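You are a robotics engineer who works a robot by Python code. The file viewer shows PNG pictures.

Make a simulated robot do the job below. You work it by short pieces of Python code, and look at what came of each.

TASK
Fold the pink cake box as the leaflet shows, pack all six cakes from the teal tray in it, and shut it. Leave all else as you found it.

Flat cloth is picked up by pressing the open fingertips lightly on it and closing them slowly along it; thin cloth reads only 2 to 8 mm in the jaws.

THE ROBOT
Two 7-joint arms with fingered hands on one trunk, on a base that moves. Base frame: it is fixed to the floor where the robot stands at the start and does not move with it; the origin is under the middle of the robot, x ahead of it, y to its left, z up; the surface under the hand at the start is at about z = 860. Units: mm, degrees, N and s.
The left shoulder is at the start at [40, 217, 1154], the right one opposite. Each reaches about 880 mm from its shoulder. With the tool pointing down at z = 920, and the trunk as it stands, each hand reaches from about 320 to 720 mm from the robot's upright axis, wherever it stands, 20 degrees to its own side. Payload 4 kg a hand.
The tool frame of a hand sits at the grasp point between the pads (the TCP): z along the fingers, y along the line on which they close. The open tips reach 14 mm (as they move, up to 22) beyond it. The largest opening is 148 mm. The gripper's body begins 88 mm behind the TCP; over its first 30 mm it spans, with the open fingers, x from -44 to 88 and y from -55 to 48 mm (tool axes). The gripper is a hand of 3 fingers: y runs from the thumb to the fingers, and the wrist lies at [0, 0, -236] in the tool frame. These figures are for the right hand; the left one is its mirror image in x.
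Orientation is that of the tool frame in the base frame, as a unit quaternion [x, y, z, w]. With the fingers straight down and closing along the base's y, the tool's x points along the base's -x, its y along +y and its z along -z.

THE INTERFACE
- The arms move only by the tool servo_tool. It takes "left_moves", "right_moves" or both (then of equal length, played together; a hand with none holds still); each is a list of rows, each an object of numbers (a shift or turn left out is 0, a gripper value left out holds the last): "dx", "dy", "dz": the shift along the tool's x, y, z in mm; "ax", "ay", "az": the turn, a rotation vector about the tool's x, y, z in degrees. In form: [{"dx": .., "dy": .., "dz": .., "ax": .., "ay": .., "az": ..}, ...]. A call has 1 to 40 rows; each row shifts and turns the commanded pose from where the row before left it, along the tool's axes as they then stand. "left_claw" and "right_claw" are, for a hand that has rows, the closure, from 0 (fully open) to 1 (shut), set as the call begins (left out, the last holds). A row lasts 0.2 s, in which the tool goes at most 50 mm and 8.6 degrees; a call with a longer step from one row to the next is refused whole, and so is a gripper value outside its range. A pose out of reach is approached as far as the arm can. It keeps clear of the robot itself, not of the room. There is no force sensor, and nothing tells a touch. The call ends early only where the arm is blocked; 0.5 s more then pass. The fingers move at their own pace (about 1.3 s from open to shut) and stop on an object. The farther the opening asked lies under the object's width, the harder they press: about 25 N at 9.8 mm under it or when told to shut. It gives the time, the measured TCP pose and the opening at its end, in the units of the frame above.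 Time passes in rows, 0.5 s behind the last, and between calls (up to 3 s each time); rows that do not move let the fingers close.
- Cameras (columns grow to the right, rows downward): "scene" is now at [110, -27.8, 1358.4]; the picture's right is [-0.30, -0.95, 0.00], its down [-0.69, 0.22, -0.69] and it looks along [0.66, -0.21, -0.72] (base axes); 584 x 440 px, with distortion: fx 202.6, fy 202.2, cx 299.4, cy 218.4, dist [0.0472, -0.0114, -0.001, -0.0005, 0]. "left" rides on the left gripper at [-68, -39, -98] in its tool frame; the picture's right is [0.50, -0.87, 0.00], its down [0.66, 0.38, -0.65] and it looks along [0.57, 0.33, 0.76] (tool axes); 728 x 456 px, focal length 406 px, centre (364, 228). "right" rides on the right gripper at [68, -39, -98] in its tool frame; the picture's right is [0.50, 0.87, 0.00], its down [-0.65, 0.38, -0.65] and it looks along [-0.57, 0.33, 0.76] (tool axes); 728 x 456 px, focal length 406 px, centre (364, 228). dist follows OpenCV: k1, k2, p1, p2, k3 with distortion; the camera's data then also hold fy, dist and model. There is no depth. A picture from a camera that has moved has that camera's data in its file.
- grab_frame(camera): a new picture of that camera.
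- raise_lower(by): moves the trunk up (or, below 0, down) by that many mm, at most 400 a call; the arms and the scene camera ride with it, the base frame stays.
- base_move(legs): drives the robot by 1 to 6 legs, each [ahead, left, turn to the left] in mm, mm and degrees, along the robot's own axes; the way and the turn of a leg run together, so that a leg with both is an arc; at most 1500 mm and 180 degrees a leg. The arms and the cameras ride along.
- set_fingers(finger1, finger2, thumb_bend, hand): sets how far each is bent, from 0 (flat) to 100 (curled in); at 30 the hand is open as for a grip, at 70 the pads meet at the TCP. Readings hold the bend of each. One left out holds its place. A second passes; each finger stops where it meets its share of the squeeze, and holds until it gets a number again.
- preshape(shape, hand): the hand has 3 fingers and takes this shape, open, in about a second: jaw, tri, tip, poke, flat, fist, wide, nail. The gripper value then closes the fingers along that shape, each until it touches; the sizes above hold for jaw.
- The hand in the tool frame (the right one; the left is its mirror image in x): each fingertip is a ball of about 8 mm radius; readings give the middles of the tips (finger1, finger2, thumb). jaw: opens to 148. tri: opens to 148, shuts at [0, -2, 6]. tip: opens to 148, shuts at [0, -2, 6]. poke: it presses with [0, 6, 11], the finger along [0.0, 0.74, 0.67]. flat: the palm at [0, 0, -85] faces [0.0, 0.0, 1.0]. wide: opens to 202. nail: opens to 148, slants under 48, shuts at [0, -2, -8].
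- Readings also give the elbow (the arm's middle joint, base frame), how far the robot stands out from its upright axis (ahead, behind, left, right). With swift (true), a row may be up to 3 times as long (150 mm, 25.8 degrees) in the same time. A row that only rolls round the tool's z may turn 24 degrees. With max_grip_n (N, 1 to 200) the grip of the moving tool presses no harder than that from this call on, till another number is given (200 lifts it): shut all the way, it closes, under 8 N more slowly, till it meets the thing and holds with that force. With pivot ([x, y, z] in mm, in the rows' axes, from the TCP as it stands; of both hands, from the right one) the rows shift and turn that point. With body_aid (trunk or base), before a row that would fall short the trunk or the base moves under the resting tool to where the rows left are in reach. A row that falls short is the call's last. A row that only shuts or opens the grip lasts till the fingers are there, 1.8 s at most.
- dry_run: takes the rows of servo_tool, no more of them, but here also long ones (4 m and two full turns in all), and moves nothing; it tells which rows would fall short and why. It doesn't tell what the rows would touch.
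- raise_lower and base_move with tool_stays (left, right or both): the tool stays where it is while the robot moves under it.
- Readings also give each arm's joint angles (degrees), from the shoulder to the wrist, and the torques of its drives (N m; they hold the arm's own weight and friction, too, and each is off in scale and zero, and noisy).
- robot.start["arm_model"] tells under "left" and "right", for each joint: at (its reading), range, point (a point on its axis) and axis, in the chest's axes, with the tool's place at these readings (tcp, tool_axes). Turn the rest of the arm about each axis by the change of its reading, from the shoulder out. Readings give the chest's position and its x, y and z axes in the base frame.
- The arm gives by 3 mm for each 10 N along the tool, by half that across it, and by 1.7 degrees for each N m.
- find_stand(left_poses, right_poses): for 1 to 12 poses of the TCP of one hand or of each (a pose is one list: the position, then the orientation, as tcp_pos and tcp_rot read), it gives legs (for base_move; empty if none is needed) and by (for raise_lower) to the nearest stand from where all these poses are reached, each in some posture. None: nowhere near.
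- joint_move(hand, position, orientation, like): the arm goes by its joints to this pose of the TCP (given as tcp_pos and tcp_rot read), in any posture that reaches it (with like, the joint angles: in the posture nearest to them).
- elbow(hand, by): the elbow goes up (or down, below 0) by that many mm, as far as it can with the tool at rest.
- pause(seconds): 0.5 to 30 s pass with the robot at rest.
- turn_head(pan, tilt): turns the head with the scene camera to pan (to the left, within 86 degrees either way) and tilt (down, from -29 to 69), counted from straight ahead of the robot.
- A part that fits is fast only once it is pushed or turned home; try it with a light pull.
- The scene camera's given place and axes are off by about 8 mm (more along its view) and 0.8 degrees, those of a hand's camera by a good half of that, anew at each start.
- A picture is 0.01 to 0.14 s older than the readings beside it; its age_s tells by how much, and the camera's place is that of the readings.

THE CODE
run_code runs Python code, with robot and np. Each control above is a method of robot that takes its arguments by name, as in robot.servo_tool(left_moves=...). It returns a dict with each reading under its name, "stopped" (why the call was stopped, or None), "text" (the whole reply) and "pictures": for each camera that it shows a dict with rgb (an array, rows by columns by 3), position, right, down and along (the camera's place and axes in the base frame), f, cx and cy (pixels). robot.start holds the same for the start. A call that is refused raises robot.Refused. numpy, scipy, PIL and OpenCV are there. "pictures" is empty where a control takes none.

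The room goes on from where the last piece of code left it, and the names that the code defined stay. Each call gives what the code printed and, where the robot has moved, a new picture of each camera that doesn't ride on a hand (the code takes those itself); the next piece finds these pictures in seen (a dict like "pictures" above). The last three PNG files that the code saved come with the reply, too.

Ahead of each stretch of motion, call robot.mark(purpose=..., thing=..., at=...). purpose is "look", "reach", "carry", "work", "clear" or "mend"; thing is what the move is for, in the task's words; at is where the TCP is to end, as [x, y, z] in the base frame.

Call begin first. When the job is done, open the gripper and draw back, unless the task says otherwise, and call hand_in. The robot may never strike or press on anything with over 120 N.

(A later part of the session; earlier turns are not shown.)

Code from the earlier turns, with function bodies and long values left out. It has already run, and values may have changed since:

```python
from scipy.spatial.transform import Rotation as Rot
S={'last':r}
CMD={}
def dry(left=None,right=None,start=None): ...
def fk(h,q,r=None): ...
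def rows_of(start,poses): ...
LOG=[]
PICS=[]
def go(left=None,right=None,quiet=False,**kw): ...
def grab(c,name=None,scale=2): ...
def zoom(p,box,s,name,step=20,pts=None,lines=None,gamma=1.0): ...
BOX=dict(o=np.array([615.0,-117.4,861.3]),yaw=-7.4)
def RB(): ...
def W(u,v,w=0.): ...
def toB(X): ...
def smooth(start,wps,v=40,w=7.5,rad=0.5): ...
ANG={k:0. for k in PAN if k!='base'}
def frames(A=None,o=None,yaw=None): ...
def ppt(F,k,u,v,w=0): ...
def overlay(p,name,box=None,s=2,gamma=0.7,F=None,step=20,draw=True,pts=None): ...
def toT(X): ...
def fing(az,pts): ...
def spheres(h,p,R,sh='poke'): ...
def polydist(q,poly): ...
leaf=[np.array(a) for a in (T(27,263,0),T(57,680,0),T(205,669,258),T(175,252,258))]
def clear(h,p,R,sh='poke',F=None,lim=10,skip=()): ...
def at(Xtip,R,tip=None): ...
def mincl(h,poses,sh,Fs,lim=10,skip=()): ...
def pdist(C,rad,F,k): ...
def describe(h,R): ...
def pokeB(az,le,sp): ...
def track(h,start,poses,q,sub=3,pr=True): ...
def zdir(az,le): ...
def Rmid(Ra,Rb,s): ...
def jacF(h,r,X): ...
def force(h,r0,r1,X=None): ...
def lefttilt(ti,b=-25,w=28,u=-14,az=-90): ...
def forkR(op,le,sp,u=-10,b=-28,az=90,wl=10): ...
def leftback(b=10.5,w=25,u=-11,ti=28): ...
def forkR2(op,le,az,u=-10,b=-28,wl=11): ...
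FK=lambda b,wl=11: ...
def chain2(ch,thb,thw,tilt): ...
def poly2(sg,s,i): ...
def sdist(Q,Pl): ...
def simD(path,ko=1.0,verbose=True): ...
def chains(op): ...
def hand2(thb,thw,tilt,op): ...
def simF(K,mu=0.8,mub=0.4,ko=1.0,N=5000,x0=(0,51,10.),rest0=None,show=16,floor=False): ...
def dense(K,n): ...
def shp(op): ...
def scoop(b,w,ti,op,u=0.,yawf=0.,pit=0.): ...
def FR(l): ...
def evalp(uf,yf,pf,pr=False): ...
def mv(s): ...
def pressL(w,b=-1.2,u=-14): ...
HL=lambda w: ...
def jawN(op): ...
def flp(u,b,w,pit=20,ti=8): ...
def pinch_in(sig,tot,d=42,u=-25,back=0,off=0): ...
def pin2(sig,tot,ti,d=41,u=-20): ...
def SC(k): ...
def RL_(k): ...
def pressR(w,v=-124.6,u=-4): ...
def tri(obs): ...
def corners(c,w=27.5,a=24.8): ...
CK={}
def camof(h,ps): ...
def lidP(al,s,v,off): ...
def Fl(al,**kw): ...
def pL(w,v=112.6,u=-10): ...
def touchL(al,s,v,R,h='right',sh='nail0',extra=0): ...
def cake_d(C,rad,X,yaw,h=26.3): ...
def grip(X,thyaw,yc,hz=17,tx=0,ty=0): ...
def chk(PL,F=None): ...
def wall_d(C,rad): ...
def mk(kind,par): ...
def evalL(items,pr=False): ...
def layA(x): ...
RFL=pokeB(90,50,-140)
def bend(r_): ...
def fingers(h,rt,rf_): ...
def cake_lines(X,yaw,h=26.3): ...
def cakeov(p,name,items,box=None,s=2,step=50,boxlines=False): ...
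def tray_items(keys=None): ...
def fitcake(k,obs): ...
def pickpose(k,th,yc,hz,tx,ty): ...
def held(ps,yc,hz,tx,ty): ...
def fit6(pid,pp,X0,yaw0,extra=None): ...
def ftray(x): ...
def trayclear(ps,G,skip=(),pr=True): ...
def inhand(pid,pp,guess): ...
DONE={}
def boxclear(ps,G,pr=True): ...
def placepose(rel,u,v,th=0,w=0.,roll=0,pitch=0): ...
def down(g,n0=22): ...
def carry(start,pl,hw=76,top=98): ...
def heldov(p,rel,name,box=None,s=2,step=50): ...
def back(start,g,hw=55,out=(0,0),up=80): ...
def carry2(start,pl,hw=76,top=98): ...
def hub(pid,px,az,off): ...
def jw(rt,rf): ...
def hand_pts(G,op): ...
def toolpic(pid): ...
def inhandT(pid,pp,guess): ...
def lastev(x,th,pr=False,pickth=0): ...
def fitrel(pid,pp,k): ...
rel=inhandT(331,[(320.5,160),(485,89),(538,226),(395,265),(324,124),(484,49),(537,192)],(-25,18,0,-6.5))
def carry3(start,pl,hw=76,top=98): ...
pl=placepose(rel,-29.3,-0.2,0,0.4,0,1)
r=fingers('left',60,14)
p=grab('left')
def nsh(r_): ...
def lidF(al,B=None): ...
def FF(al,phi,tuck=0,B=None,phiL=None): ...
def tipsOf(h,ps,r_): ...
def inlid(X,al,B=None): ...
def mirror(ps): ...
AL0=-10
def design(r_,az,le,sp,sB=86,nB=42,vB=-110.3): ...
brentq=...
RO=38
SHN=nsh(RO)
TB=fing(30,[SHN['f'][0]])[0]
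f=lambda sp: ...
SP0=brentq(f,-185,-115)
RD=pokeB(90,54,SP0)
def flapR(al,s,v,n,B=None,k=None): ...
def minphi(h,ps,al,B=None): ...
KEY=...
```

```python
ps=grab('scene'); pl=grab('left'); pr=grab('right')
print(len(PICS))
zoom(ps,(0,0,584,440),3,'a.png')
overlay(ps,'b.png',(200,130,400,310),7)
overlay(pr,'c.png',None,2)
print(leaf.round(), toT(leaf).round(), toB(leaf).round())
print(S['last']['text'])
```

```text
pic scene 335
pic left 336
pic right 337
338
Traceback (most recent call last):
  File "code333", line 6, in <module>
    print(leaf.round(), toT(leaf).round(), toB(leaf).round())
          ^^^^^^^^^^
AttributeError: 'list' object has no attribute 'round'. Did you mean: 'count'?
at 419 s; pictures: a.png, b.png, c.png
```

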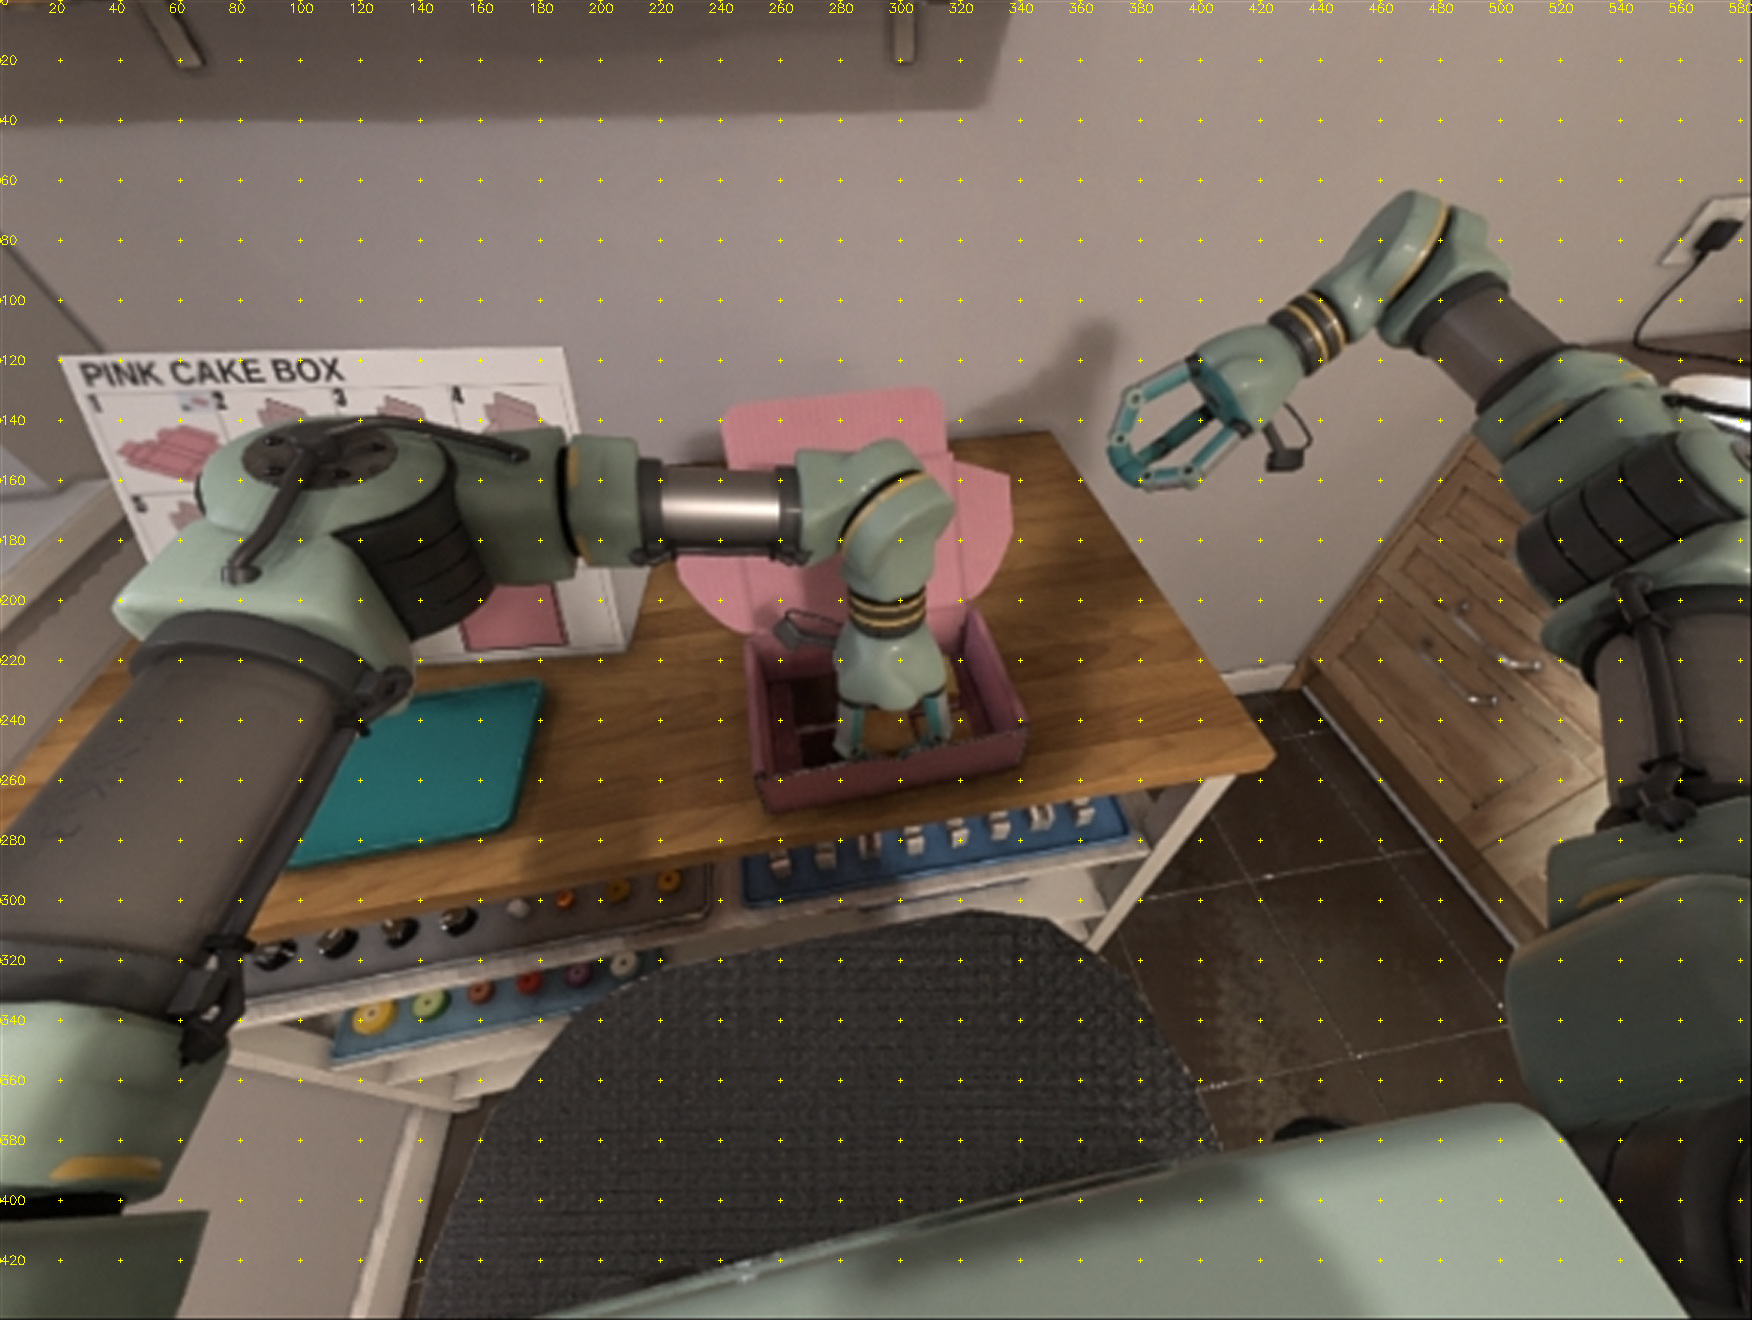

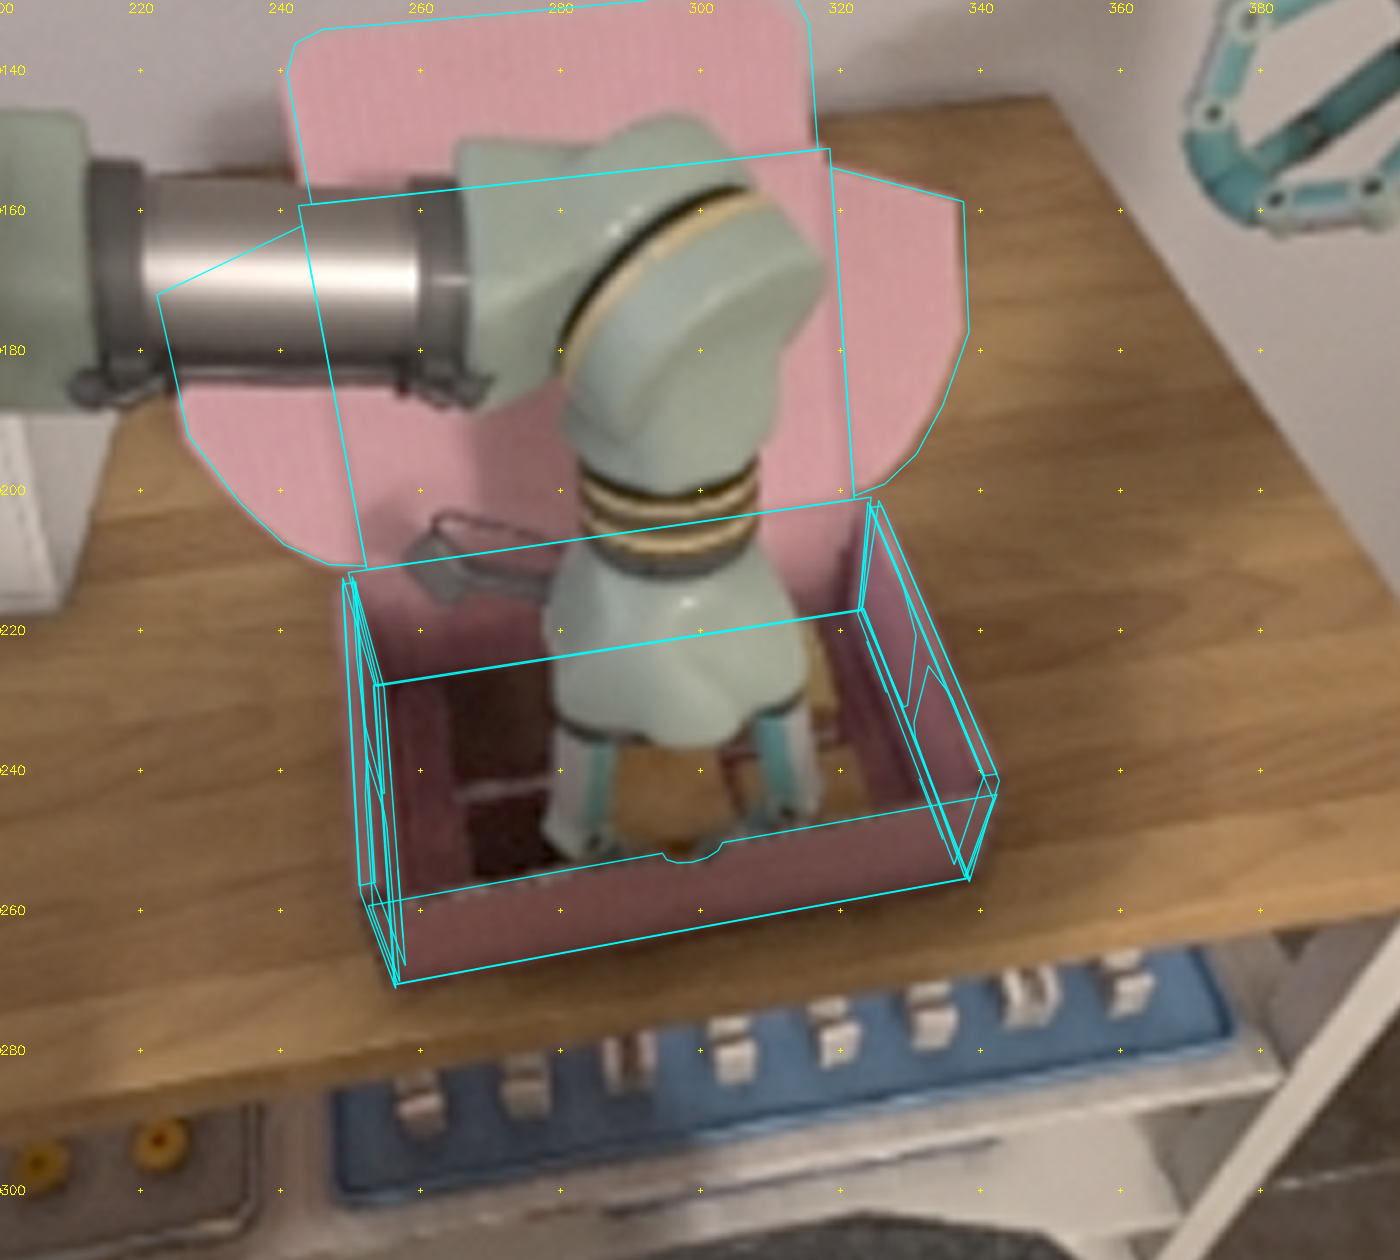

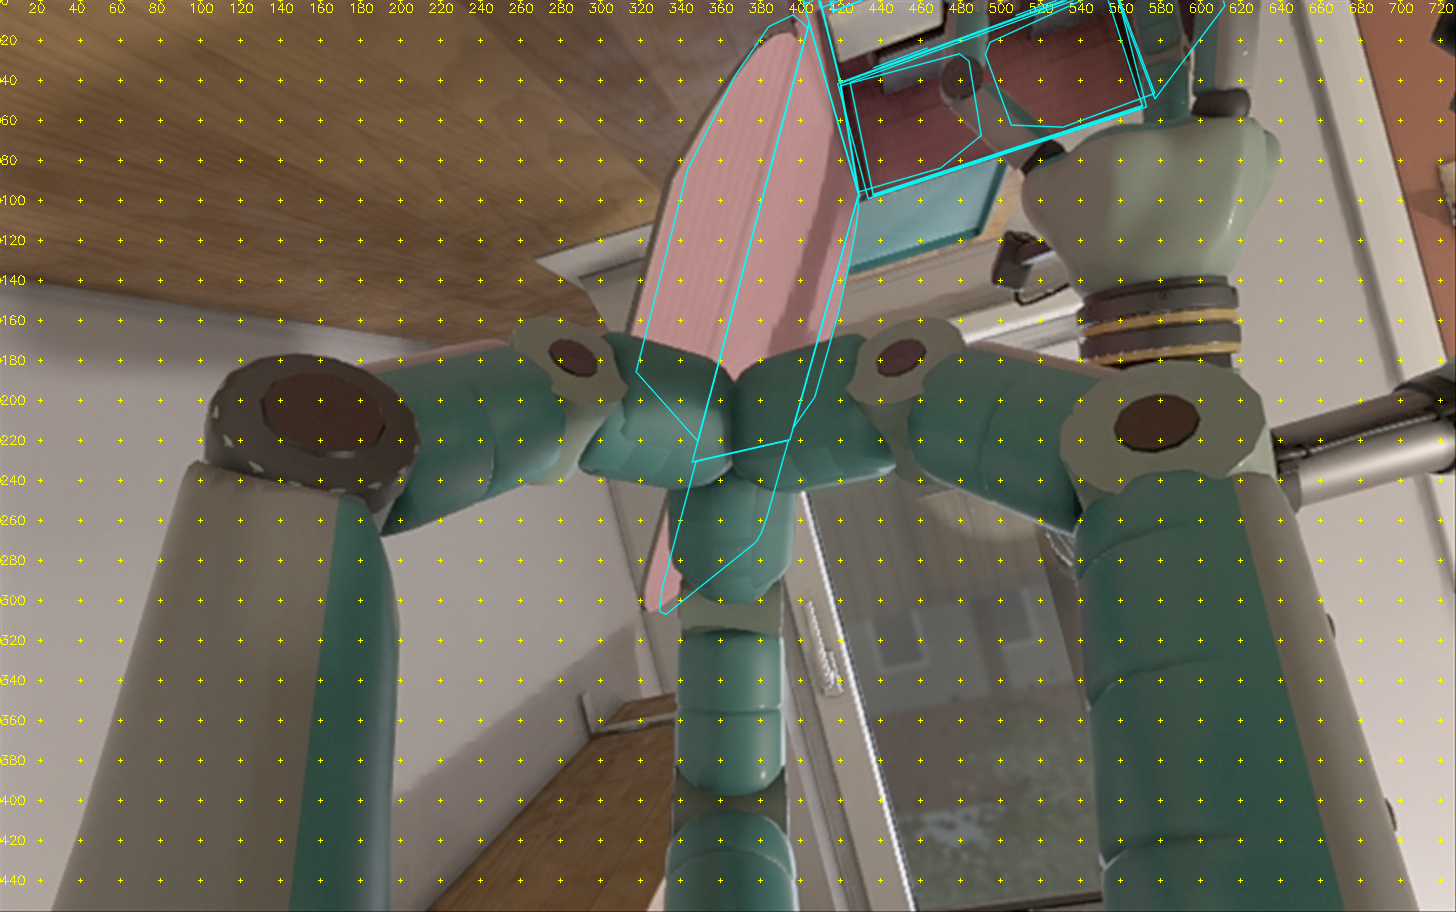

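```python
LF=np.array(leaf); print(toB(LF).round())
def leafd(h,ps,sh):
    nm,C,rad=spheres(h,*ps,sh)
    e1=LF[1]-LF[0]; e1/=np.linalg.norm(e1); e2=LF[3]-LF[0]; L2=np.linalg.norm(e2); e2/=L2
    q=(C-LF[0])@np.stack([e1,e2,np.cross(e1,e2)],1); d=np.hypot(polydist(q[:,:2],[(0,0),(418,0),(418,L2),(0,L2)]),q[:,2])-rad
    return round(float(d.min()),1),nm[d.argmin()]
def shoulder(h): return fk(h,S['last'][h+'_joint angles'])[2][1]
print([k for k in S['last']])
def wristd(h,ps): return round(float(np.linalg.norm(ps[0]+ps[1].apply([0,0,-236])-SHO[h])))
```

```text
[[152. 255.   0.]
 [195. 671.   0.]
 [342. 656. 258.]
 [300. 240. 258.]]
['stopped', 'text', 't', 'left_tcp_pos', 'left_tcp_rot', 'left_width', 'left_shape', 'left_bend', 'left_fingertips', 'left_joint angles', 'left_joint torques', 'left_elbow', 'right_tcp_pos', 'right_tcp_rot', 'right_width', 'right_shape', 'right_bend', 'right_fingertips', 'right_joint angles', 'right_joint torques', 'right_elbow', 'trunk travel left (down, up)', 'robot x, y, heading', 'stands out', 'chest position', 'chest axes', 'head pan, tilt', 'pictures']
at 419 s; pictures: none, as the robot has not moved
```

```python
SHO={h:fk(h,S['last'][h+'_joint angles'])[2][1] for h in CMD}; print({h:toB(SHO[h]).round() for h in SHO})
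def flapR2(al,s,v,n,daz=0,dle=0,k=None,dsp=0):
    p,R=flapR(al,s,v,n,k=k); X=p+R.apply(TB)
    R=Rot.from_euler('z',daz,degrees=True)*Rot.from_rotvec(RB().apply([1,0,0])*np.radians(dle))*R*Rot.from_euler('z',dsp,degrees=True)
    return at(X,R,TB)
for key in [(-31,98,-152,-30,0,0,None),(-31,98,-152,-30,0,0,0),(-31,98,-152,-30,-10,0,0),(-31,98,-152,-32,-10,0,None),(-31,98,-155,-32,-15,0,None),(-31,90,-155,-30,-15,0,None),(-31,90,-155,-30,-10,0,0),(-31,90,-155,-30,-10,-10,0),(-31,90,-155,-30,-10,10,0),(-31,80,-155,-30,-10,0,0)]:
    ps=flapR2(*key); pl_=mirror(ps)
    print(key,describe('right',ps[1]),'minphi',minphi('right',ps,key[0]),'wr',wristd('right',ps),wristd('left',pl_),'leaf',leafd('left',pl_,SHN),{k:inlid(x,key[0]).round().tolist() for k,x in tipsOf('right',ps,RO).items()},clear('right',*ps,SHN,F=FF(-30.6,-6.5)))
```

```text
{'left': array([-416.,  295.,  291.]), 'right': array([-429., -138.,  291.])}
(-31, 98, -152, -30, 0, 0, None) (98, 55, -163) minphi (np.float64(2.0), 'f11') wr 682 639 leaf (0.6, 'th2') {'th': [92.0, -172.0, -93.0], 'f1': [98.0, -152.0, -30.0], 'f2': [143.0, -133.0, -75.0]} {'fR:f10': -5.1, 'fR:f11': -5.1}
(-31, 98, -152, -30, 0, 0, 0) (90, 54, -151) minphi (np.float64(3.0), 'f11') wr 658 615 leaf (5.1, 'th2') {'th': [104.0, -172.0, -93.0], 'f1': [98.0, -152.0, -30.0], 'f2': [150.0, -133.0, -66.0]} {'fR:f10': -5.2, 'fR:f11': -5.2}
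(-31, 98, -152, -30, -10, 0, 0) (80, 54, -151) minphi (np.float64(8.0), 'f11') wr 628 581 leaf (6.4, 'th2') {'th': [102.0, -181.0, -89.0], 'f1': [98.0, -152.0, -30.0], 'f2': [151.0, -143.0, -68.0]} {'fR:f10': -6.5, 'fR:f11': -6.8}
(-31, 98, -152, -32, -10, 0, None) (88, 55, -163) minphi (np.float64(5.0), 'f11') wr 654 608 leaf (3.2, 'th2') {'th': [90.0, -180.0, -91.0], 'f1': [98.0, -152.0, -32.0], 'f2': [144.0, -144.0, -79.0]} {'fR:f10': -4.4, 'fR:f11': -7.8}
(-31, 98, -155, -32, -15, 0, None) (83, 55, -163) minphi (np.float64(5.0), 'f11') wr 639 591 leaf (3.1, 'th1') {'th': [89.0, -187.0, -89.0], 'f1': [98.0, -155.0, -32.0], 'f2': [144.0, -152.0, -79.0]} {'fR:f10': -5.2, 'fR:f11': -6.4}
(-31, 90, -155, -30, -15, 0, None) (83, 55, -163) minphi (np.float64(6.0), 'f11') wr 634 585 leaf (4.8, 'th1') {'th': [81.0, -187.0, -87.0], 'f1': [90.0, -155.0, -30.0], 'f2': [136.0, -152.0, -77.0]} {'fR:f10': -7.2, 'fR:f11': -7.2}
(-31, 90, -155, -30, -10, 0, 0) (80, 54, -151) minphi (np.float64(6.0), 'f11') wr 625 578 leaf (4.8, 'th2') {'th': [94.0, -184.0, -89.0], 'f1': [90.0, -155.0, -30.0], 'f2': [143.0, -146.0, -68.0]} {'fR:f10': -6.9, 'fR:f11': -6.9}
(-31, 90, -155, -30, -10, -10, 0) (80, 44, -151) minphi (np.float64(10.0), 'f11') wr 621 580 leaf (6.9, 'th1') {'th': [97.0, -189.0, -86.0], 'f1': [90.0, -155.0, -30.0], 'f2': [140.0, -142.0, -70.0]} {'fR:f10': -7.4, 'fR:f11': -7.4}
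(-31, 90, -155, -30, -10, 10, 0) (80, 64, -151) minphi (np.float64(3.0), 'f11') wr 631 579 leaf (2.2, 'th2') {'th': [92.0, -179.0, -91.0], 'f1': [90.0, -155.0, -30.0], 'f2': [145.0, -151.0, -66.0]} {'fR:f10': -6.1, 'fR:f11': -6.1}
(-31, 80, -155, -30, -10, 0, 0) (80, 54, -151) minphi (np.float64(6.0), 'f11') wr 621 573 leaf (5.3, 'th2') {'th': [84.0, -184.0, -89.0], 'f1': [80.0, -155.0, -30.0], 'f2': [133.0, -146.0, -68.0]} {'fR:f10': -6.9, 'fR:f11': -6.9}
at 419 s; pictures: none, as the robot has not moved
```

```python
def tipB(r_): return fing(30,[nsh(r_)['f'][0]])[0]
print(TB,tipB(38))
def minphi2(h,ps,al,sh,B=None):
    nm,C,rad=spheres(h,*ps,sh); k='fR' if h=='right' else 'fL'
    for phi in np.arange(130,-40,-1.):
        d=pdist(C,rad,FF(al,phi,B=B),k)
        if d.min()<0: return phi+1,str(nm[d.argmin()])
def pose3(al,s,v,n,az,le,sp,r_=38):
    H,E=lidF(al); return at(W(*(H+E@[s,v,n])),pokeB(az,le,sp),tipB(r_))
for r_ in (38,20,8):
  for o in [(90,54,-151),(85,54,-165),(85,54,-180),(80,54,-180),(80,54,165),(85,62,-180)]:
    sh=nsh(r_)
    for n in np.arange(-20,-70,-2.):
        ps=pose3(-30.6,95,-153,n,*o,r_)
        nm,C,rad=spheres('right',*ps,sh)
        if pdist(C,rad,FF(-30.6,-3),'fR').min()>4: break
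    pl_=mirror(ps)
    print(r_,o,'n',n,minphi2('right',ps,-30.6,sh),'wr',wristd('right',ps),wristd('left',pl_),'leaf',leafd('left',pl_,sh),clear('right',*ps,sh,F=FF(-30.6,-3),lim=20))
```

```text
[32.90896534 19.         -0.46119403] [32.90896534 19.         -0.46119403]
38 (90, 54, -151) n -40.0 (np.float64(-8.0), 'f11') wr 665 622 leaf (-2.4, 'th2') {'fR:f10': 7.5, 'fR:f11': 4.4, 'fR:f12': 14.2}
38 (85, 54, -165) n -48.0 (np.float64(-11.0), 'f11') wr 657 611 leaf (-5.6, 'th2') {'fR:f10': 13.8, 'fR:f11': 5.7, 'fR:f12': 9.1}
38 (85, 54, -180) n -50.0 (np.float64(-10.0), 'f11') wr 657 610 leaf (-2.1, 'th2') {'fR:f10': 15.9, 'fR:f11': 5.0, 'fR:f12': 6.7}
38 (80, 54, -180) n -52.0 (np.float64(-9.0), 'f11') wr 642 594 leaf (0.6, 'th1') {'fR:f10': 17.6, 'fR:f11': 4.0, 'fR:f12': 4.7}
38 (80, 54, 165) n -54.0 (np.float64(-10.0), 'f11') wr 639 590 leaf (-0.6, 'f22') {'fR:f11': 4.9, 'fR:f12': 4.9}
38 (85, 62, -180) n -46.0 (np.float64(-10.0), 'f11') wr 660 609 leaf (-1.1, 'th2') {'fR:f10': 12.2, 'fR:f11': 5.3, 'fR:f12': 10.7}
20 (90, 54, -151) n -52.0 (np.float64(-11.0), 'f11') wr 656 614 leaf (4.8, 'th2') {'fR:f10': 18.5, 'fR:f11': 4.9, 'fR:f12': 5.8}
20 (85, 54, -165) n -64.0 (np.float64(-10.0), 'f11') wr 652 608 leaf (1.6, 'th2') {'fR:f11': 5.7, 'fR:f12': 5.7}
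20 (85, 54, -180) n -64.0 (np.float64(-7.0), 'f11') wr 651 606 leaf (8.7, 'th2') {'fR:f11': 4.3, 'fR:f12': 4.3}
20 (80, 54, -180) n -66.0 (np.float64(-8.0), 'f11') wr 637 592 leaf (12.0, 'th2') {'fR:f11': 5.2, 'fR:f12': 5.0}
20 (80, 54, 165) n -64.0 (np.float64(-7.0), 'f12') wr 632 587 leaf (8.8, 'palm') {'fR:f11': 5.8, 'fR:f12': 4.2}
20 (85, 62, -180) n -62.0 (np.float64(-8.0), 'f11') wr 655 607 leaf (5.7, 'palm') {'fR:f11': 4.7, 'fR:f12': 4.7}
8 (90, 54, -151) n -56.0 (np.float64(-11.0), 'f11') wr 648 605 leaf (11.6, 'th2') {'fR:f11': 4.9, 'fR:f12': 4.9}
8 (85, 54, -165) n -66.0 (np.float64(-7.0), 'f11') wr 642 598 leaf (12.4, 'th2') {'fR:f11': 4.1, 'fR:f12': 4.1}
8 (85, 54, -180) n -68.0 (np.float64(-8.0), 'f11') wr 643 599 leaf (18.6, 'th2') {'fR:f11': 5.5, 'fR:f12': 4.2}
8 (80, 54, -180) n -68.0 (np.float64(-5.0), 'f12') wr 627 583 leaf (23.7, 'palm') {'fR:f11': 4.9, 'fR:f12': 2.0}
8 (80, 54, 165) n -68.0 (np.float64(-6.0), 'f12') wr 626 582 leaf (16.4, 'palm') {'fR:f11': 7.7, 'fR:f12': 3.1}
8 (85, 62, -180) n -66.0 (np.float64(-7.0), 'f11') wr 648 600 leaf (14.0, 'palm') {'fR:f11': 4.7, 'fR:f12': 4.7}
at 419 s; pictures: none, as the robot has not moved
```

```python
prev=None
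for i,r in enumerate(LOG):
    cur=(r.get('left_shape'),r.get('right_shape'))
    if cur!=prev: print(i,round(r['t']),cur,np.round(r['left_fingertips']).tolist()); prev=cur
print(S['last']['text'][:1800])
```

```text
0 6 ('jaw', 'jaw') [[-71.0, 41.0, 6.0], [71.0, 41.0, 6.0], [0.0, -82.0, 6.0]]
2 15 ('jaw', 'nail') [[-26.0, 15.0, 6.0], [26.0, 14.0, 6.0], [-0.0, -30.0, 6.0]]
15 42 ('poke', 'nail') [[-17.0, 9.0, -32.0], [16.0, 10.0, -32.0], [-1.0, 0.0, 6.0]]
20 54 ('poke', 'poke') [[-17.0, 9.0, -32.0], [16.0, 10.0, -32.0], [1.0, 1.0, 6.0]]
24 65 ('poke', 'nail') [[-17.0, 9.0, -32.0], [16.0, 10.0, -32.0], [-0.0, 0.0, 6.0]]
52 139 ('poke', 'poke') [[-17.0, 9.0, -32.0], [16.0, 10.0, -32.0], [-0.0, -0.0, 5.0]]
53 140 ('nail', 'poke') [[-69.0, 40.0, 7.0], [69.0, 40.0, 6.0], [0.0, -80.0, 7.0]]
67 187 ('nail', 'nail') [[-26.0, 14.0, -7.0], [25.0, 15.0, -8.0], [0.0, -30.0, -8.0]]
81 218 ('fingers', 'nail') [[-7.0, 0.0, -17.0], [24.0, 15.0, -2.0], [-1.0, -13.0, -14.0]]
94 244 ('nail', 'nail') [[-27.0, 15.0, -8.0], [25.0, 16.0, -8.0], [0.0, -31.0, -8.0]]
118 305 ('fingers', 'nail') [[-15.0, 9.0, 0.0], [16.0, 10.0, 1.0], [-0.0, -18.0, -4.0]]
t: 419.1
left_tcp_pos: [448.9, -95.4, 889.0]
left_tcp_rot: [-0.667, 0.74, 0.071, -0.048]
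left_width: 56.8
left_shape: fingers
left_bend: [66.0, 66.0, 42.0]
left_fingertips: [[-13.1, 7.0, 6.3], [12.6, 7.3, 6.5], [-0.2, -63.3, 5.8]]
left_joint angles: [94.1, 2.0, -100.6, 90.0, -106.0, 97.6, 57.3]
left_joint torques: [13.24, 0.81, 6.76, -0.11, -0.04, 0.1, 0.09]
left_elbow: [475.1, 171.4, 1174.9]
right_tcp_pos: [579.3, -362.4, 1054.1]
right_tcp_rot: [-0.259, 0.869, 0.387, 0.168]
right_width: 0.0
right_shape: nail
right_bend: [75.0, 75.0, 64.0]
right_fingertips: [[6.7, 3.0, -8.4], [-6.4, 2.9, -8.5], [0.4, -7.7, -6.8]]
right_joint angles: [88.8, 49.5, -72.9, 52.8, -90.7, 119.0, 20.0]
right_joint torques: [20.94, 0.09, 6.4, 0.81, 0.86, 0.28, 0.07]
right_elbow: [285.7, -484.8, 1156.7]
trunk travel left (down, up): [-324.0, 182.0]
robot x, y, heading: [47.0, 31.5, -7.2]
stands out: [637.0, 276.0, 276.0, 561.0]
chest position: [52.1, 22.6, 1151.9]
chest axes: [[0.992, -0.1261, -0.005], [0.1261, 0.992, 0.0021], [0.0047, -0.0027, 1.0]]
head pan, tilt: [-9.9, 48.1]
at 419 s; pictures: none, as the robot has not moved
```

```python
SH8=nsh(8); A0=-30.6; F0=FF(A0,-6.5,phiL=0)
def tcp3(al,s,v,n,az,le,sp):
    H,E=lidF(al); return (W(*(H+E@[s,v,n])),pokeB(az,le,sp))
S0=pose3(A0,95,-155,-68,80,54,-180,8); print(inlid(S0[0],A0).round(),toB(S0[0]).round())
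wR=[tcp3(A0,112,-192,-22,80,52,-163),tcp3(A0,100,-172,-62,80,54,-175),S0]
PR_=smooth(CMD['right'],wR,v=22,w=6)
print(len(PR_),mincl('right',PR_,SH8,F0,lim=14),[wristd('right',p) for p in PR_])
p0,R0=CMD['left']; print(toB(p0).round(),describe('left',R0))
up=(p0+[0,0,78],R0)
wL=[mirror(tcp3(A0,118,-175,55,80,42,-180))]
for a in wL: print(toB(a[0]).round(),describe('left',a[1]),np.degrees((R0.inv()*a[1]).magnitude()))
print(describe('left',mirror(S0)[1]),np.degrees((R0.inv()*mirror(S0)[1]).magnitude()))
```

```text
[  92. -152.  -79.] [ 196. -152.  107.]
10 {'fR:f10': 7.3, 'fR:f11': -2.5, 'fR:f12': -2.5} [608, 607, 606, 605, 604, 606, 614, 622, 626, 628]
[-52.  -1.  28.] (174, 10, -174)
[ 95. 175. 197.] (-80, 42, -180) 104.12132788805614
(-80, 54, -180) 107.3719115960525
at 419 s; pictures: none, as the robot has not moved
```

```python
A0=-31.3; F0=FF(A0,-6.5,phiL=0)
S0R=pose3(A0,95,-155,-75,80,54,-180,8); S0L=mirror(pose3(A0,95,-155,-70,80,54,-180,8))
wR=[tcp3(A0,112,-200,-25,80,52,-163),tcp3(A0,101,-182,-72,80,54,-175),S0R]
PR_=smooth(CMD['right'],wR,v=22,w=6)
print(len(PR_),mincl('right',PR_,SH8,F0,lim=14),[wristd('right',p) for p in PR_])
def sl(R0,R1,s): return R0*Rot.from_rotvec((R0.inv()*R1).as_rotvec()*s)
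p0,R0=CMD['left']; RL=S0L[1]
def Lp(s,v,n): H,E=lidF(A0); return W(*(H+E@[s,v,n]))
L1=[(p0+[0,0,70],R0,18)]
wL=[(W(-20,60,140),sl(R0,RL,0.28)),(W(60,175,185),sl(R0,RL,0.70)),(Lp(122,194,-10),sl(R0,RL,0.92)),(Lp(106,180,-62),RL,20),(S0L[0],RL,14)]
PL_=smooth(CMD['left'],L1+wL,v=34,w=7)
print(len(PL_))
for i,ps in enumerate(PL_):
    sh=jw(63.3,14.8) if i<7 else SH8
    print(i,toB(ps[0]).round(),describe('left',ps[1]),leafd('left',ps,sh),clear('left',*ps,sh,F=F0,lim=14))
```

```text
10 {'fR:f11': 5.6, 'fR:f12': 5.6} [608, 609, 609, 609, 610, 615, 627, 635, 635, 634]
25
0 [-52.  -1.  37.] (174, 10, -174) (241.8, 'cam') {'base:th0': 11.7, 'F:f10': 6.7, 'F:f11': 6.5, 'F:f12': 11.7, 'F:f20': 6.5, 'F:f21': 6.2, 'F:f22': 10.4, 'table:th0': 13.4}
1 [-52.  -1.  55.] (174, 10, -174) (247.7, 'cam') {'F:f10': 8.3, 'F:f11': 8.3, 'F:f20': 8.0, 'F:f21': 8.0}
2 [-52.  -1.  72.] (174, 10, -174) (253.8, 'cam') {'F:f10': 12.3, 'F:f20': 12.1}
3 [-52.  -1.  90.] (174, 10, -174) (259.9, 'cam') {}
4 [-48.   6. 103.] (-176, 11, 179) (255.3, 'cam') {}
5 [-41.  20. 113.] (-161, 13, 170) (242.1, 'cam') {}
6 [-34.  34. 122.] (-150, 16, 164) (231.9, 'cam') {}
7 [-26.  48. 132.] (-141, 19, 161) (224.9, 'cam') {}
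8 [-18.  62. 141.] (-133, 23, 160) (219.5, 'cam') {}
9 [ -6.  79. 148.] (-127, 26, 160) (213.1, 'cam') {}
10 [  6.  97. 154.] (-122, 29, 160) (195.5, 'th1') {}
11 [ 18. 114. 161.] (-116, 32, 161) (179.5, 'th1') {}
12 [ 30. 132. 168.] (-112, 35, 163) (165.9, 'th1') {}
13 [ 42. 149. 175.] (-107, 38, 165) (155.0, 'th1') {}
14 [ 54. 167. 182.] (-102, 41, 167) (146.8, 'th1') {}
15 [ 74. 178. 182.] (-98, 44, 169) (132.1, 'th1') {}
16 [101. 183. 177.] (-94, 46, 171) (109.7, 'th1') {}
17 [129. 189. 172.] (-89, 49, 174) (87.9, 'th1') {}
18 [153. 192. 165.] (-86, 51, 176) (67.0, 'th1') {}
19 [167. 189. 152.] (-83, 52, 178) (50.5, 'th1') {'fL:f10': 13.4, 'fL:f11': 13.4}
20 [180. 184. 138.] (-82, 53, 179) (35.3, 'th1') {'fL:f10': 12.2, 'fL:f11': 11.7}
21 [190. 178. 125.] (-80, 54, 180) (23.8, 'th1') {'fL:f11': 11.6, 'fL:f12': 13.1, 'leaflet:th1': 23.8}
22 [194. 167. 117.] (-80, 54, -180) (21.9, 'th2') {'fL:f11': 5.9, 'fL:f12': 5.9, 'leaflet:th2': 21.9}
23 [197. 157. 108.] (-80, 54, -180) (21.1, 'th2') {'fL:f11': 6.4, 'fL:f12': 6.3, 'leaflet:th2': 21.1}
24 [199. 152. 104.] (-80, 54, -180) (20.0, 'palm') {'fL:f11': 9.6, 'fL:f12': 7.2, 'leaflet:palm': 20.0}
at 419 s; pictures: none, as the robot has not moved
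```

```python
def fpose(al,s,v,n,b):
    """b: 0 start orientation, 1 design orientation"""
    p,R=flapR(al,s,v,n); X=p+R.apply(TB); return at(X,sl(S0R[1],R,b),TB)
KEY2=[(-29,96,-155,-20,0.1),(-25,95,-154,-2,0.35),(-19,93,-150,12,0.6),(-15,91,-143,25,0.85),(-13,89,-132,36,1),(-11,87,-120,41,1),(-10,86,-110.3,42,1),(5,83,-110.3,42,1),(25,79,-110.3,42,1),(45,75,-110.3,42,1)]
KP=[fpose(*k) for k in KEY2]
print(toB(S0R[0]).round(),toB(S0L[0]).round())
for k,ps in zip(KEY2,KP):
    ph=minphi2('right',ps,k[0],SHN)
    print(k,toB(ps[0]).round(),describe('right',ps[1]),ph,'wr',wristd('right',ps),'leaf',leafd('left',mirror(ps),SHN),{a:inlid(x,k[0]).round().tolist() for a,x in tipsOf('right',ps,RO).items()},clear('right',*ps,SHN,F=FF(k[0],ph[0]),lim=12))
PR2=smooth(S0R,KP,v=30,w=7); PL2=smooth(S0L,[mirror(p) for p in KP],v=30,w=7)
rr=dry(right=PR_+PR2)
rr=robot.dry_run(left_moves=rows_of(CMD['left'],PL_+[mirror(p) for p in KP])); print(rr['text'])
```

```text
[ 203. -152.  102.] [199. 152. 104.]
(-29, 96, -155, -20, 0.1) [ 178. -170.  127.] (82, 54, -178) (np.float64(18.0), 'f11') wr 621 leaf (28.1, 'th1') {'th': [71.0, -192.0, -68.0], 'f1': [96.0, -155.0, -20.0], 'f2': [129.0, -163.0, -76.0]} {'fR:f10': 5.0, 'fR:f11': 0.7, 'fR:f12': 9.2}
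(-25, 95, -154, -2, 0.35) [ 158. -165.  141.] (85, 55, -173) (np.float64(30.0), 'f10') wr 613 leaf (43.1, 'th1') {'th': [72.0, -187.0, -54.0], 'f1': [95.0, -154.0, -2.0], 'f2': [129.0, -155.0, -59.0]} {'fR:f10': 0.7, 'fR:f11': 0.7}
(-19, 93, -150, 12, 0.6) [ 137. -157.  151.] (88, 55, -166) (np.float64(41.0), 'f10') wr 598 leaf (58.9, 'th1') {'th': [71.0, -179.0, -43.0], 'f1': [93.0, -150.0, 12.0], 'f2': [126.0, -143.0, -44.0]} {'fR:f10': 0.1, 'fR:f11': 0.1}
(-15, 91, -143, 25, 0.85) [ 119. -146.  158.] (90, 54, -158) (np.float64(52.0), 'f10') wr 584 leaf (73.6, 'th1') {'th': [73.0, -166.0, -34.0], 'f1': [91.0, -143.0, 25.0], 'f2': [126.0, -128.0, -28.0]} {'fR:f10': 0.6, 'fR:f11': 1.1}
(-13, 89, -132, 36, 1) [ 105. -132.  161.] (91, 54, -152) (np.float64(69.0), 'f10') wr 569 leaf (88.9, 'th1') {'th': [74.0, -152.0, -25.0], 'f1': [89.0, -132.0, 36.0], 'f2': [126.0, -113.0, -15.0]} {'lid:f20': 6.0, 'lid:f21': 11.4, 'fR:f10': 0.5, 'fR:f11': 6.2, 'fR:f20': 6.1}
(-11, 87, -120, 41, 1) [  96. -120.  160.] (90, 54, -151) (np.float64(86.0), 'f10') wr 555 leaf (101.1, 'th1') {'th': [71.0, -140.0, -20.0], 'f1': [87.0, -120.0, 41.0], 'f2': [123.0, -101.0, -11.0]} {'lid:f20': 0.4, 'lid:f21': 5.1, 'tuck:f20': 5.6, 'tuck:f21': 5.6, 'fR:f10': 0.3, 'fR:f11': 11.2, 'fR:f20': 2.7, 'fR:f21': 6.5}
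(-10, 86, -110.3, 42, 1) [  93. -110.  159.] (90, 54, -151) (np.float64(99.0), 'f10') wr 548 leaf (108.3, 'th1') {'th': [69.0, -130.0, -19.0], 'f1': [86.0, -110.0, 42.0], 'f2': [122.0, -91.0, -10.0]} {'lid:f20': -0.3, 'lid:f21': 4.4, 'tuck:f20': 5.3, 'tuck:f21': 4.3, 'tuck:f22': 9.6, 'fR:f10': 0.1, 'fR:f20': 9.4, 'fR:f21': 8.9}
(5, 83, -110.3, 42, 1) [  70. -110.  156.] (79, 55, -132) (np.float64(99.0), 'f10') wr 491 leaf (125.6, 'th1') {'th': [66.0, -130.0, -19.0], 'f1': [83.0, -110.0, 42.0], 'f2': [119.0, -91.0, -10.0]} {'lid:f20': -0.3, 'lid:f21': 4.3, 'tuck:f20': 6.4, 'tuck:f21': 4.3, 'tuck:f22': 9.6, 'fR:f10': 0.1, 'fR:f20': 9.4, 'fR:f21': 7.6}
(25, 79, -110.3, 42, 1) [  42. -110.  143.] (67, 61, -110) (np.float64(99.0), 'f10') wr 426 leaf (146.1, 'th1') {'th': [62.0, -130.0, -19.0], 'f1': [79.0, -110.0, 42.0], 'f2': [115.0, -91.0, -10.0]} {'lid:f20': -0.2, 'lid:f21': 4.0, 'lid:f22': 10.6, 'tuck:f20': 8.6, 'tuck:f21': 4.5, 'tuck:f22': 9.6, 'fR:f10': 0.1, 'fR:f20': 9.4, 'fR:f21': 6.7}
(45, 75, -110.3, 42, 1) [  21. -110.  122.] (59, 70, -90) (np.float64(99.0), 'f10') wr 385 leaf (161.0, 'th1') {'th': [58.0, -130.0, -19.0], 'f1': [75.0, -110.0, 42.0], 'f2': [111.0, -91.0, -10.0]} {'lid:f20': -0.2, 'lid:f21': 4.1, 'lid:f22': 8.6, 'tuck:f20': 11.3, 'tuck:f21': 4.9, 'tuck:f22': 9.7, 'fR:f10': 0.1, 'fR:f20': 9.4, 'fR:f21': 5.3, 'oR:f10': 4.3, 'oR:f11': 4.3, 'sR:f10': 4.0, 'sR:f11': 4.0, 'iR:f10': 7.4, 'iR:f11': 7.4}
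every row is in reach
right fingertips at the last pose, as now bent (base frame): [[503.0, -218.0, 981.0], [505.0, -214.0, 993.0], [514.0, -221.0, 987.0]]
every row is in reach
left fingertips at the last pose, as now bent (base frame): [[526.0, 4.0, 969.0], [531.0, -3.0, 994.0], [592.0, 30.0, 981.0]]
at 419 s; pictures: scene
```

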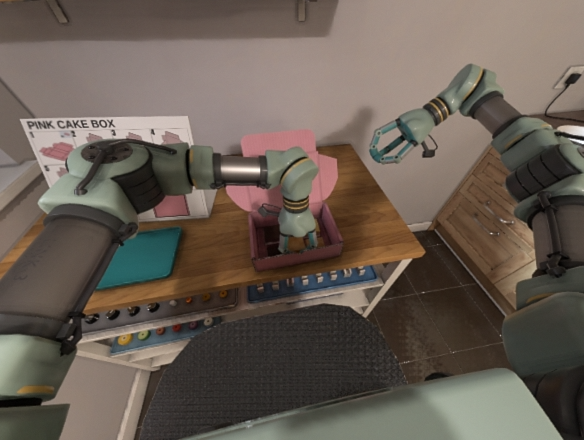

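```python
p0,R0=CMD['left']
L1=smooth(CMD['left'],[(p0+[0,0,74],R0)],v=19)
robot.mark(purpose='clear',thing='sixth cake in the pink cake box',at=(p0+[0,0,74]).round().tolist())
r=go(left=L1)
ps=grab('scene'); pl=grab('left')
overlay(ps,'a.png',(200,130,400,310),7); overlay(pl,'b.png',None,2)
```

```text
left [449.5 -94.7 963.4] err [ 1.2  1.1 -0.8] [ 0.2 -0.3 -0.4] w 56.8 bend [66.0, 66.0, 42.0] q [102, 3, -97, 90, -101, 103, 54]
right [ 579.2 -362.4 1054.1] err [-0.8 -1.7  0.2] [0.  0.1 0. ] w 0.0 bend [75.0, 75.0, 64.0] q [89, 49, -73, 53, -91, 119, 20]
pic scene 338
pic left 339
at 421 s; pictures: scene, a.png, b.png
```

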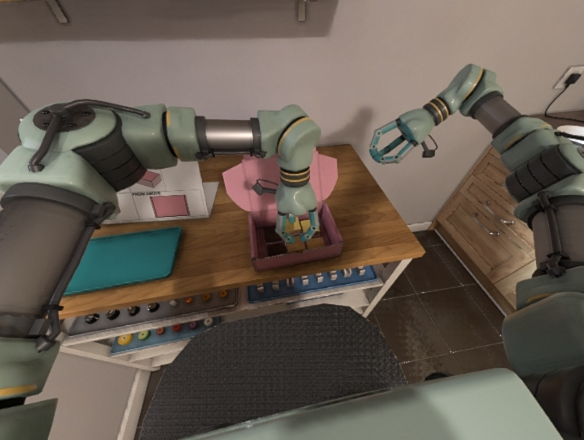

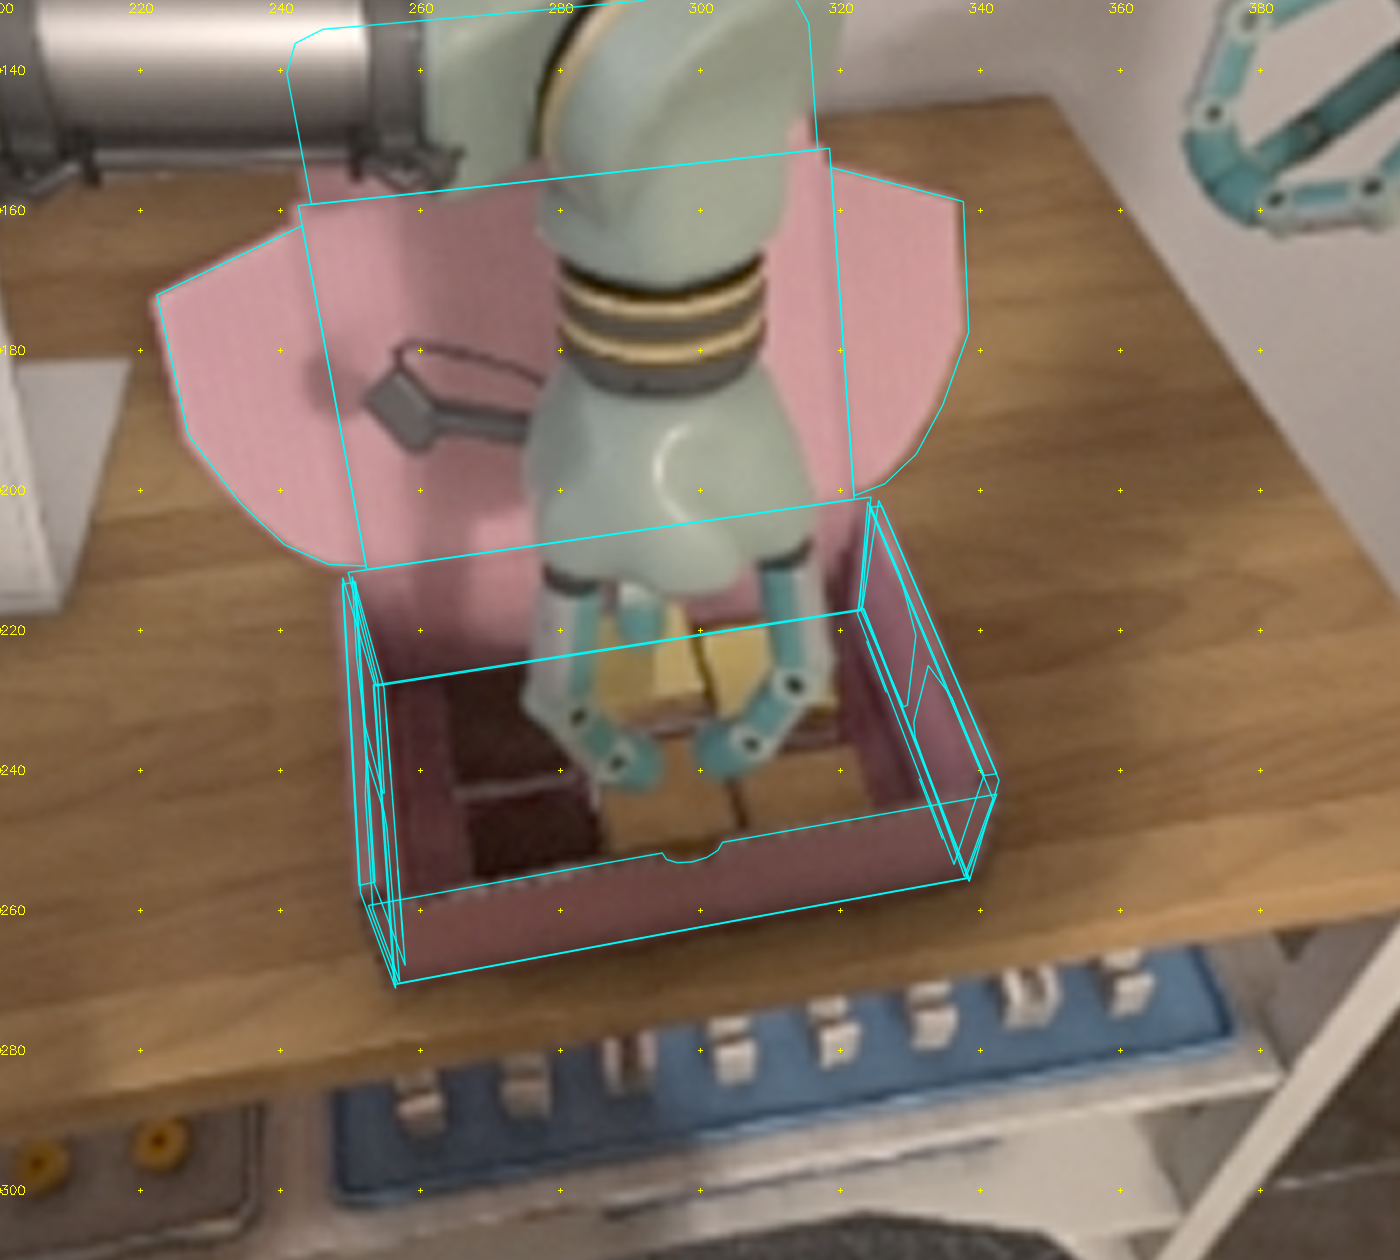

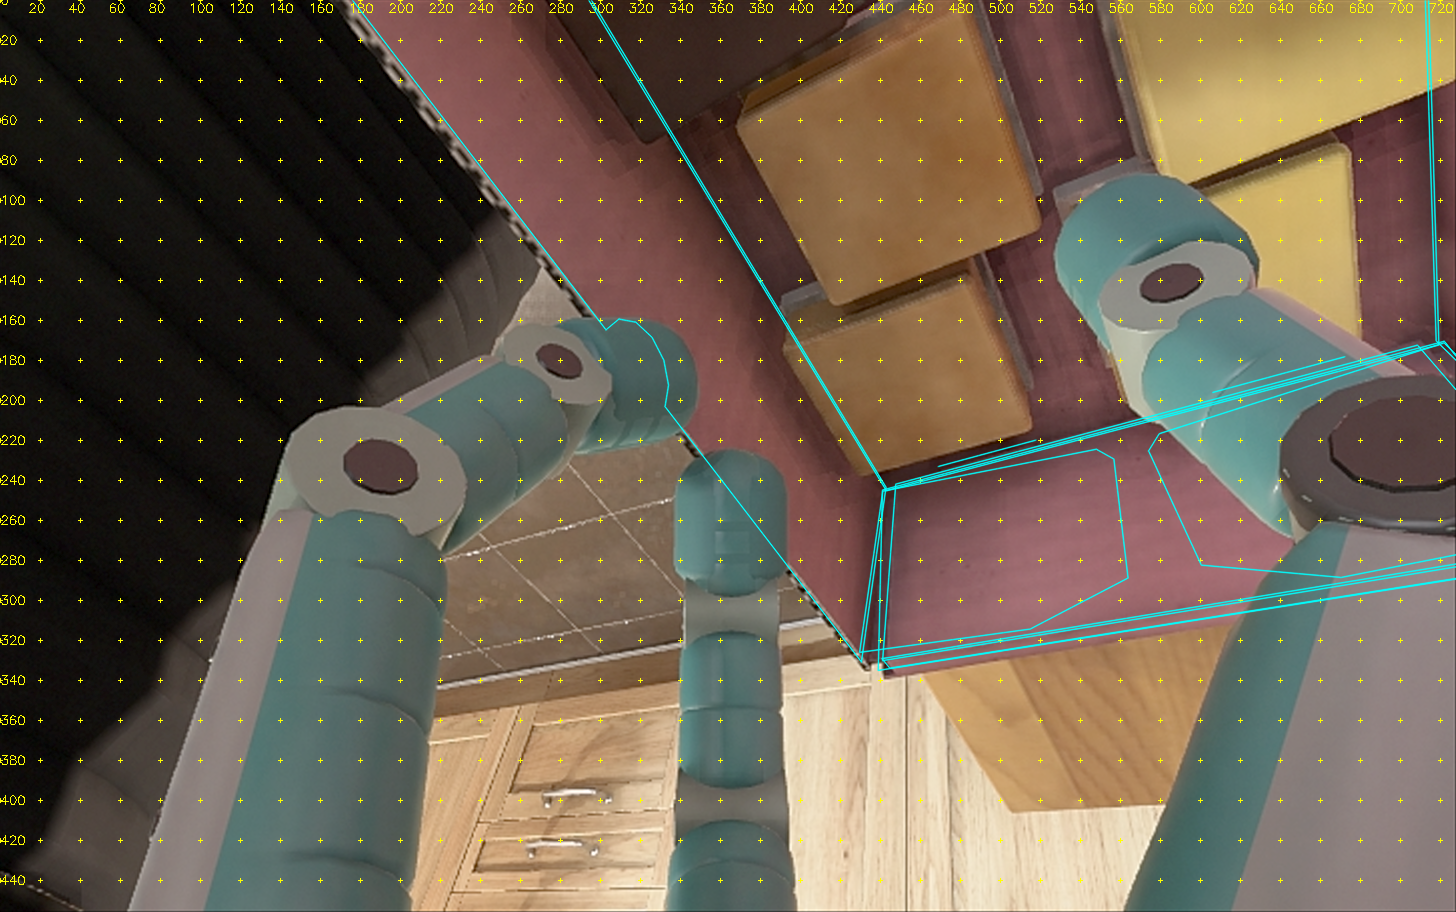

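```python
wL=[(W(-20,60,140),sl(R0,RL,0.28)),(W(60,175,185),sl(R0,RL,0.70)),(Lp(122,194,-10),sl(R0,RL,0.92)),(Lp(106,181,-63),RL,20),(S0L[0],RL,14)]
PL_=smooth(CMD['left'],wL,v=36,w=7)
PR_=smooth(CMD['right'],wR,v=18,w=6)
n=len(PL_); PRx=[CMD['right']]*(n-len(PR_))+PR_
print(n,mincl('left',PL_,SH8,F0,lim=14),mincl('left',PL_[:4],jw(63,15),F0,lim=14),mincl('right',PRx,SH8,F0,lim=14))
rr=dry(left=PL_,right=PRx)
if 'every row' in rr['text']:
    robot.mark(purpose='reach',thing="side flaps of the box's lid",at=S0L[0].round().tolist())
    r=go(left=PL_,right=PRx,left_claw=1.0,right_claw=1.0,max_grip_n=25)
    print(r['left_shape'],r['left_fingertips'],r['right_fingertips'])
    ps=grab('scene'); pl=grab('left'); pr=grab('right')
    overlay(ps,'a.png',(160,100,420,300),6,F=F0); overlay(pl,'b.png',None,2,F=F0); overlay(pr,'c.png',None,2,F=F0)
```

```text
21 {'fL:f10': 13.3, 'fL:f11': 6.6, 'fL:f12': 6.6, 'leaflet:th1': 22.6, 'leaflet:th2': 20.8, 'leaflet:palm': 20.0} {} {'fR:f11': 5.5, 'fR:f12': 5.5}
every row is in reach
left fingertips at the last pose, as now bent (base frame): [[701.0, 22.0, 969.0], [727.0, 25.0, 968.0], [711.0, 65.0, 912.0]]
right fingertips at the last pose, as now bent (base frame): [[680.0, -273.0, 971.0], [692.0, -277.0, 971.0], [685.0, -281.0, 962.0]]
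left [714.   31.9 965.1] err [ 1.5 -0.3 -1.1] [ 0.2 -0.  -0.5] w 67.0 bend [78.0, 78.0, 32.0] q [77, 32, -71, 63, -82, 74, 100]
right [ 688.7 -269.3  963. ] err [ 1.2  1.  -0.6] [-0.  -0.1  0. ] w 0.0 bend [75.0, 75.0, 65.0] q [79, 32, -67, 37, -86, 99, 68]
nail [[-4.7, -8.1, -10.9], [5.3, -6.7, -11.2], [0.4, -43.1, 10.5]] [[6.2, 2.8, -9.0], [-4.1, 3.2, -8.7], [0.2, -6.0, -8.5]]
pic scene 340
pic left 341
pic right 342
at 426 s; pictures: scene, a.png, b.png, c.png
```

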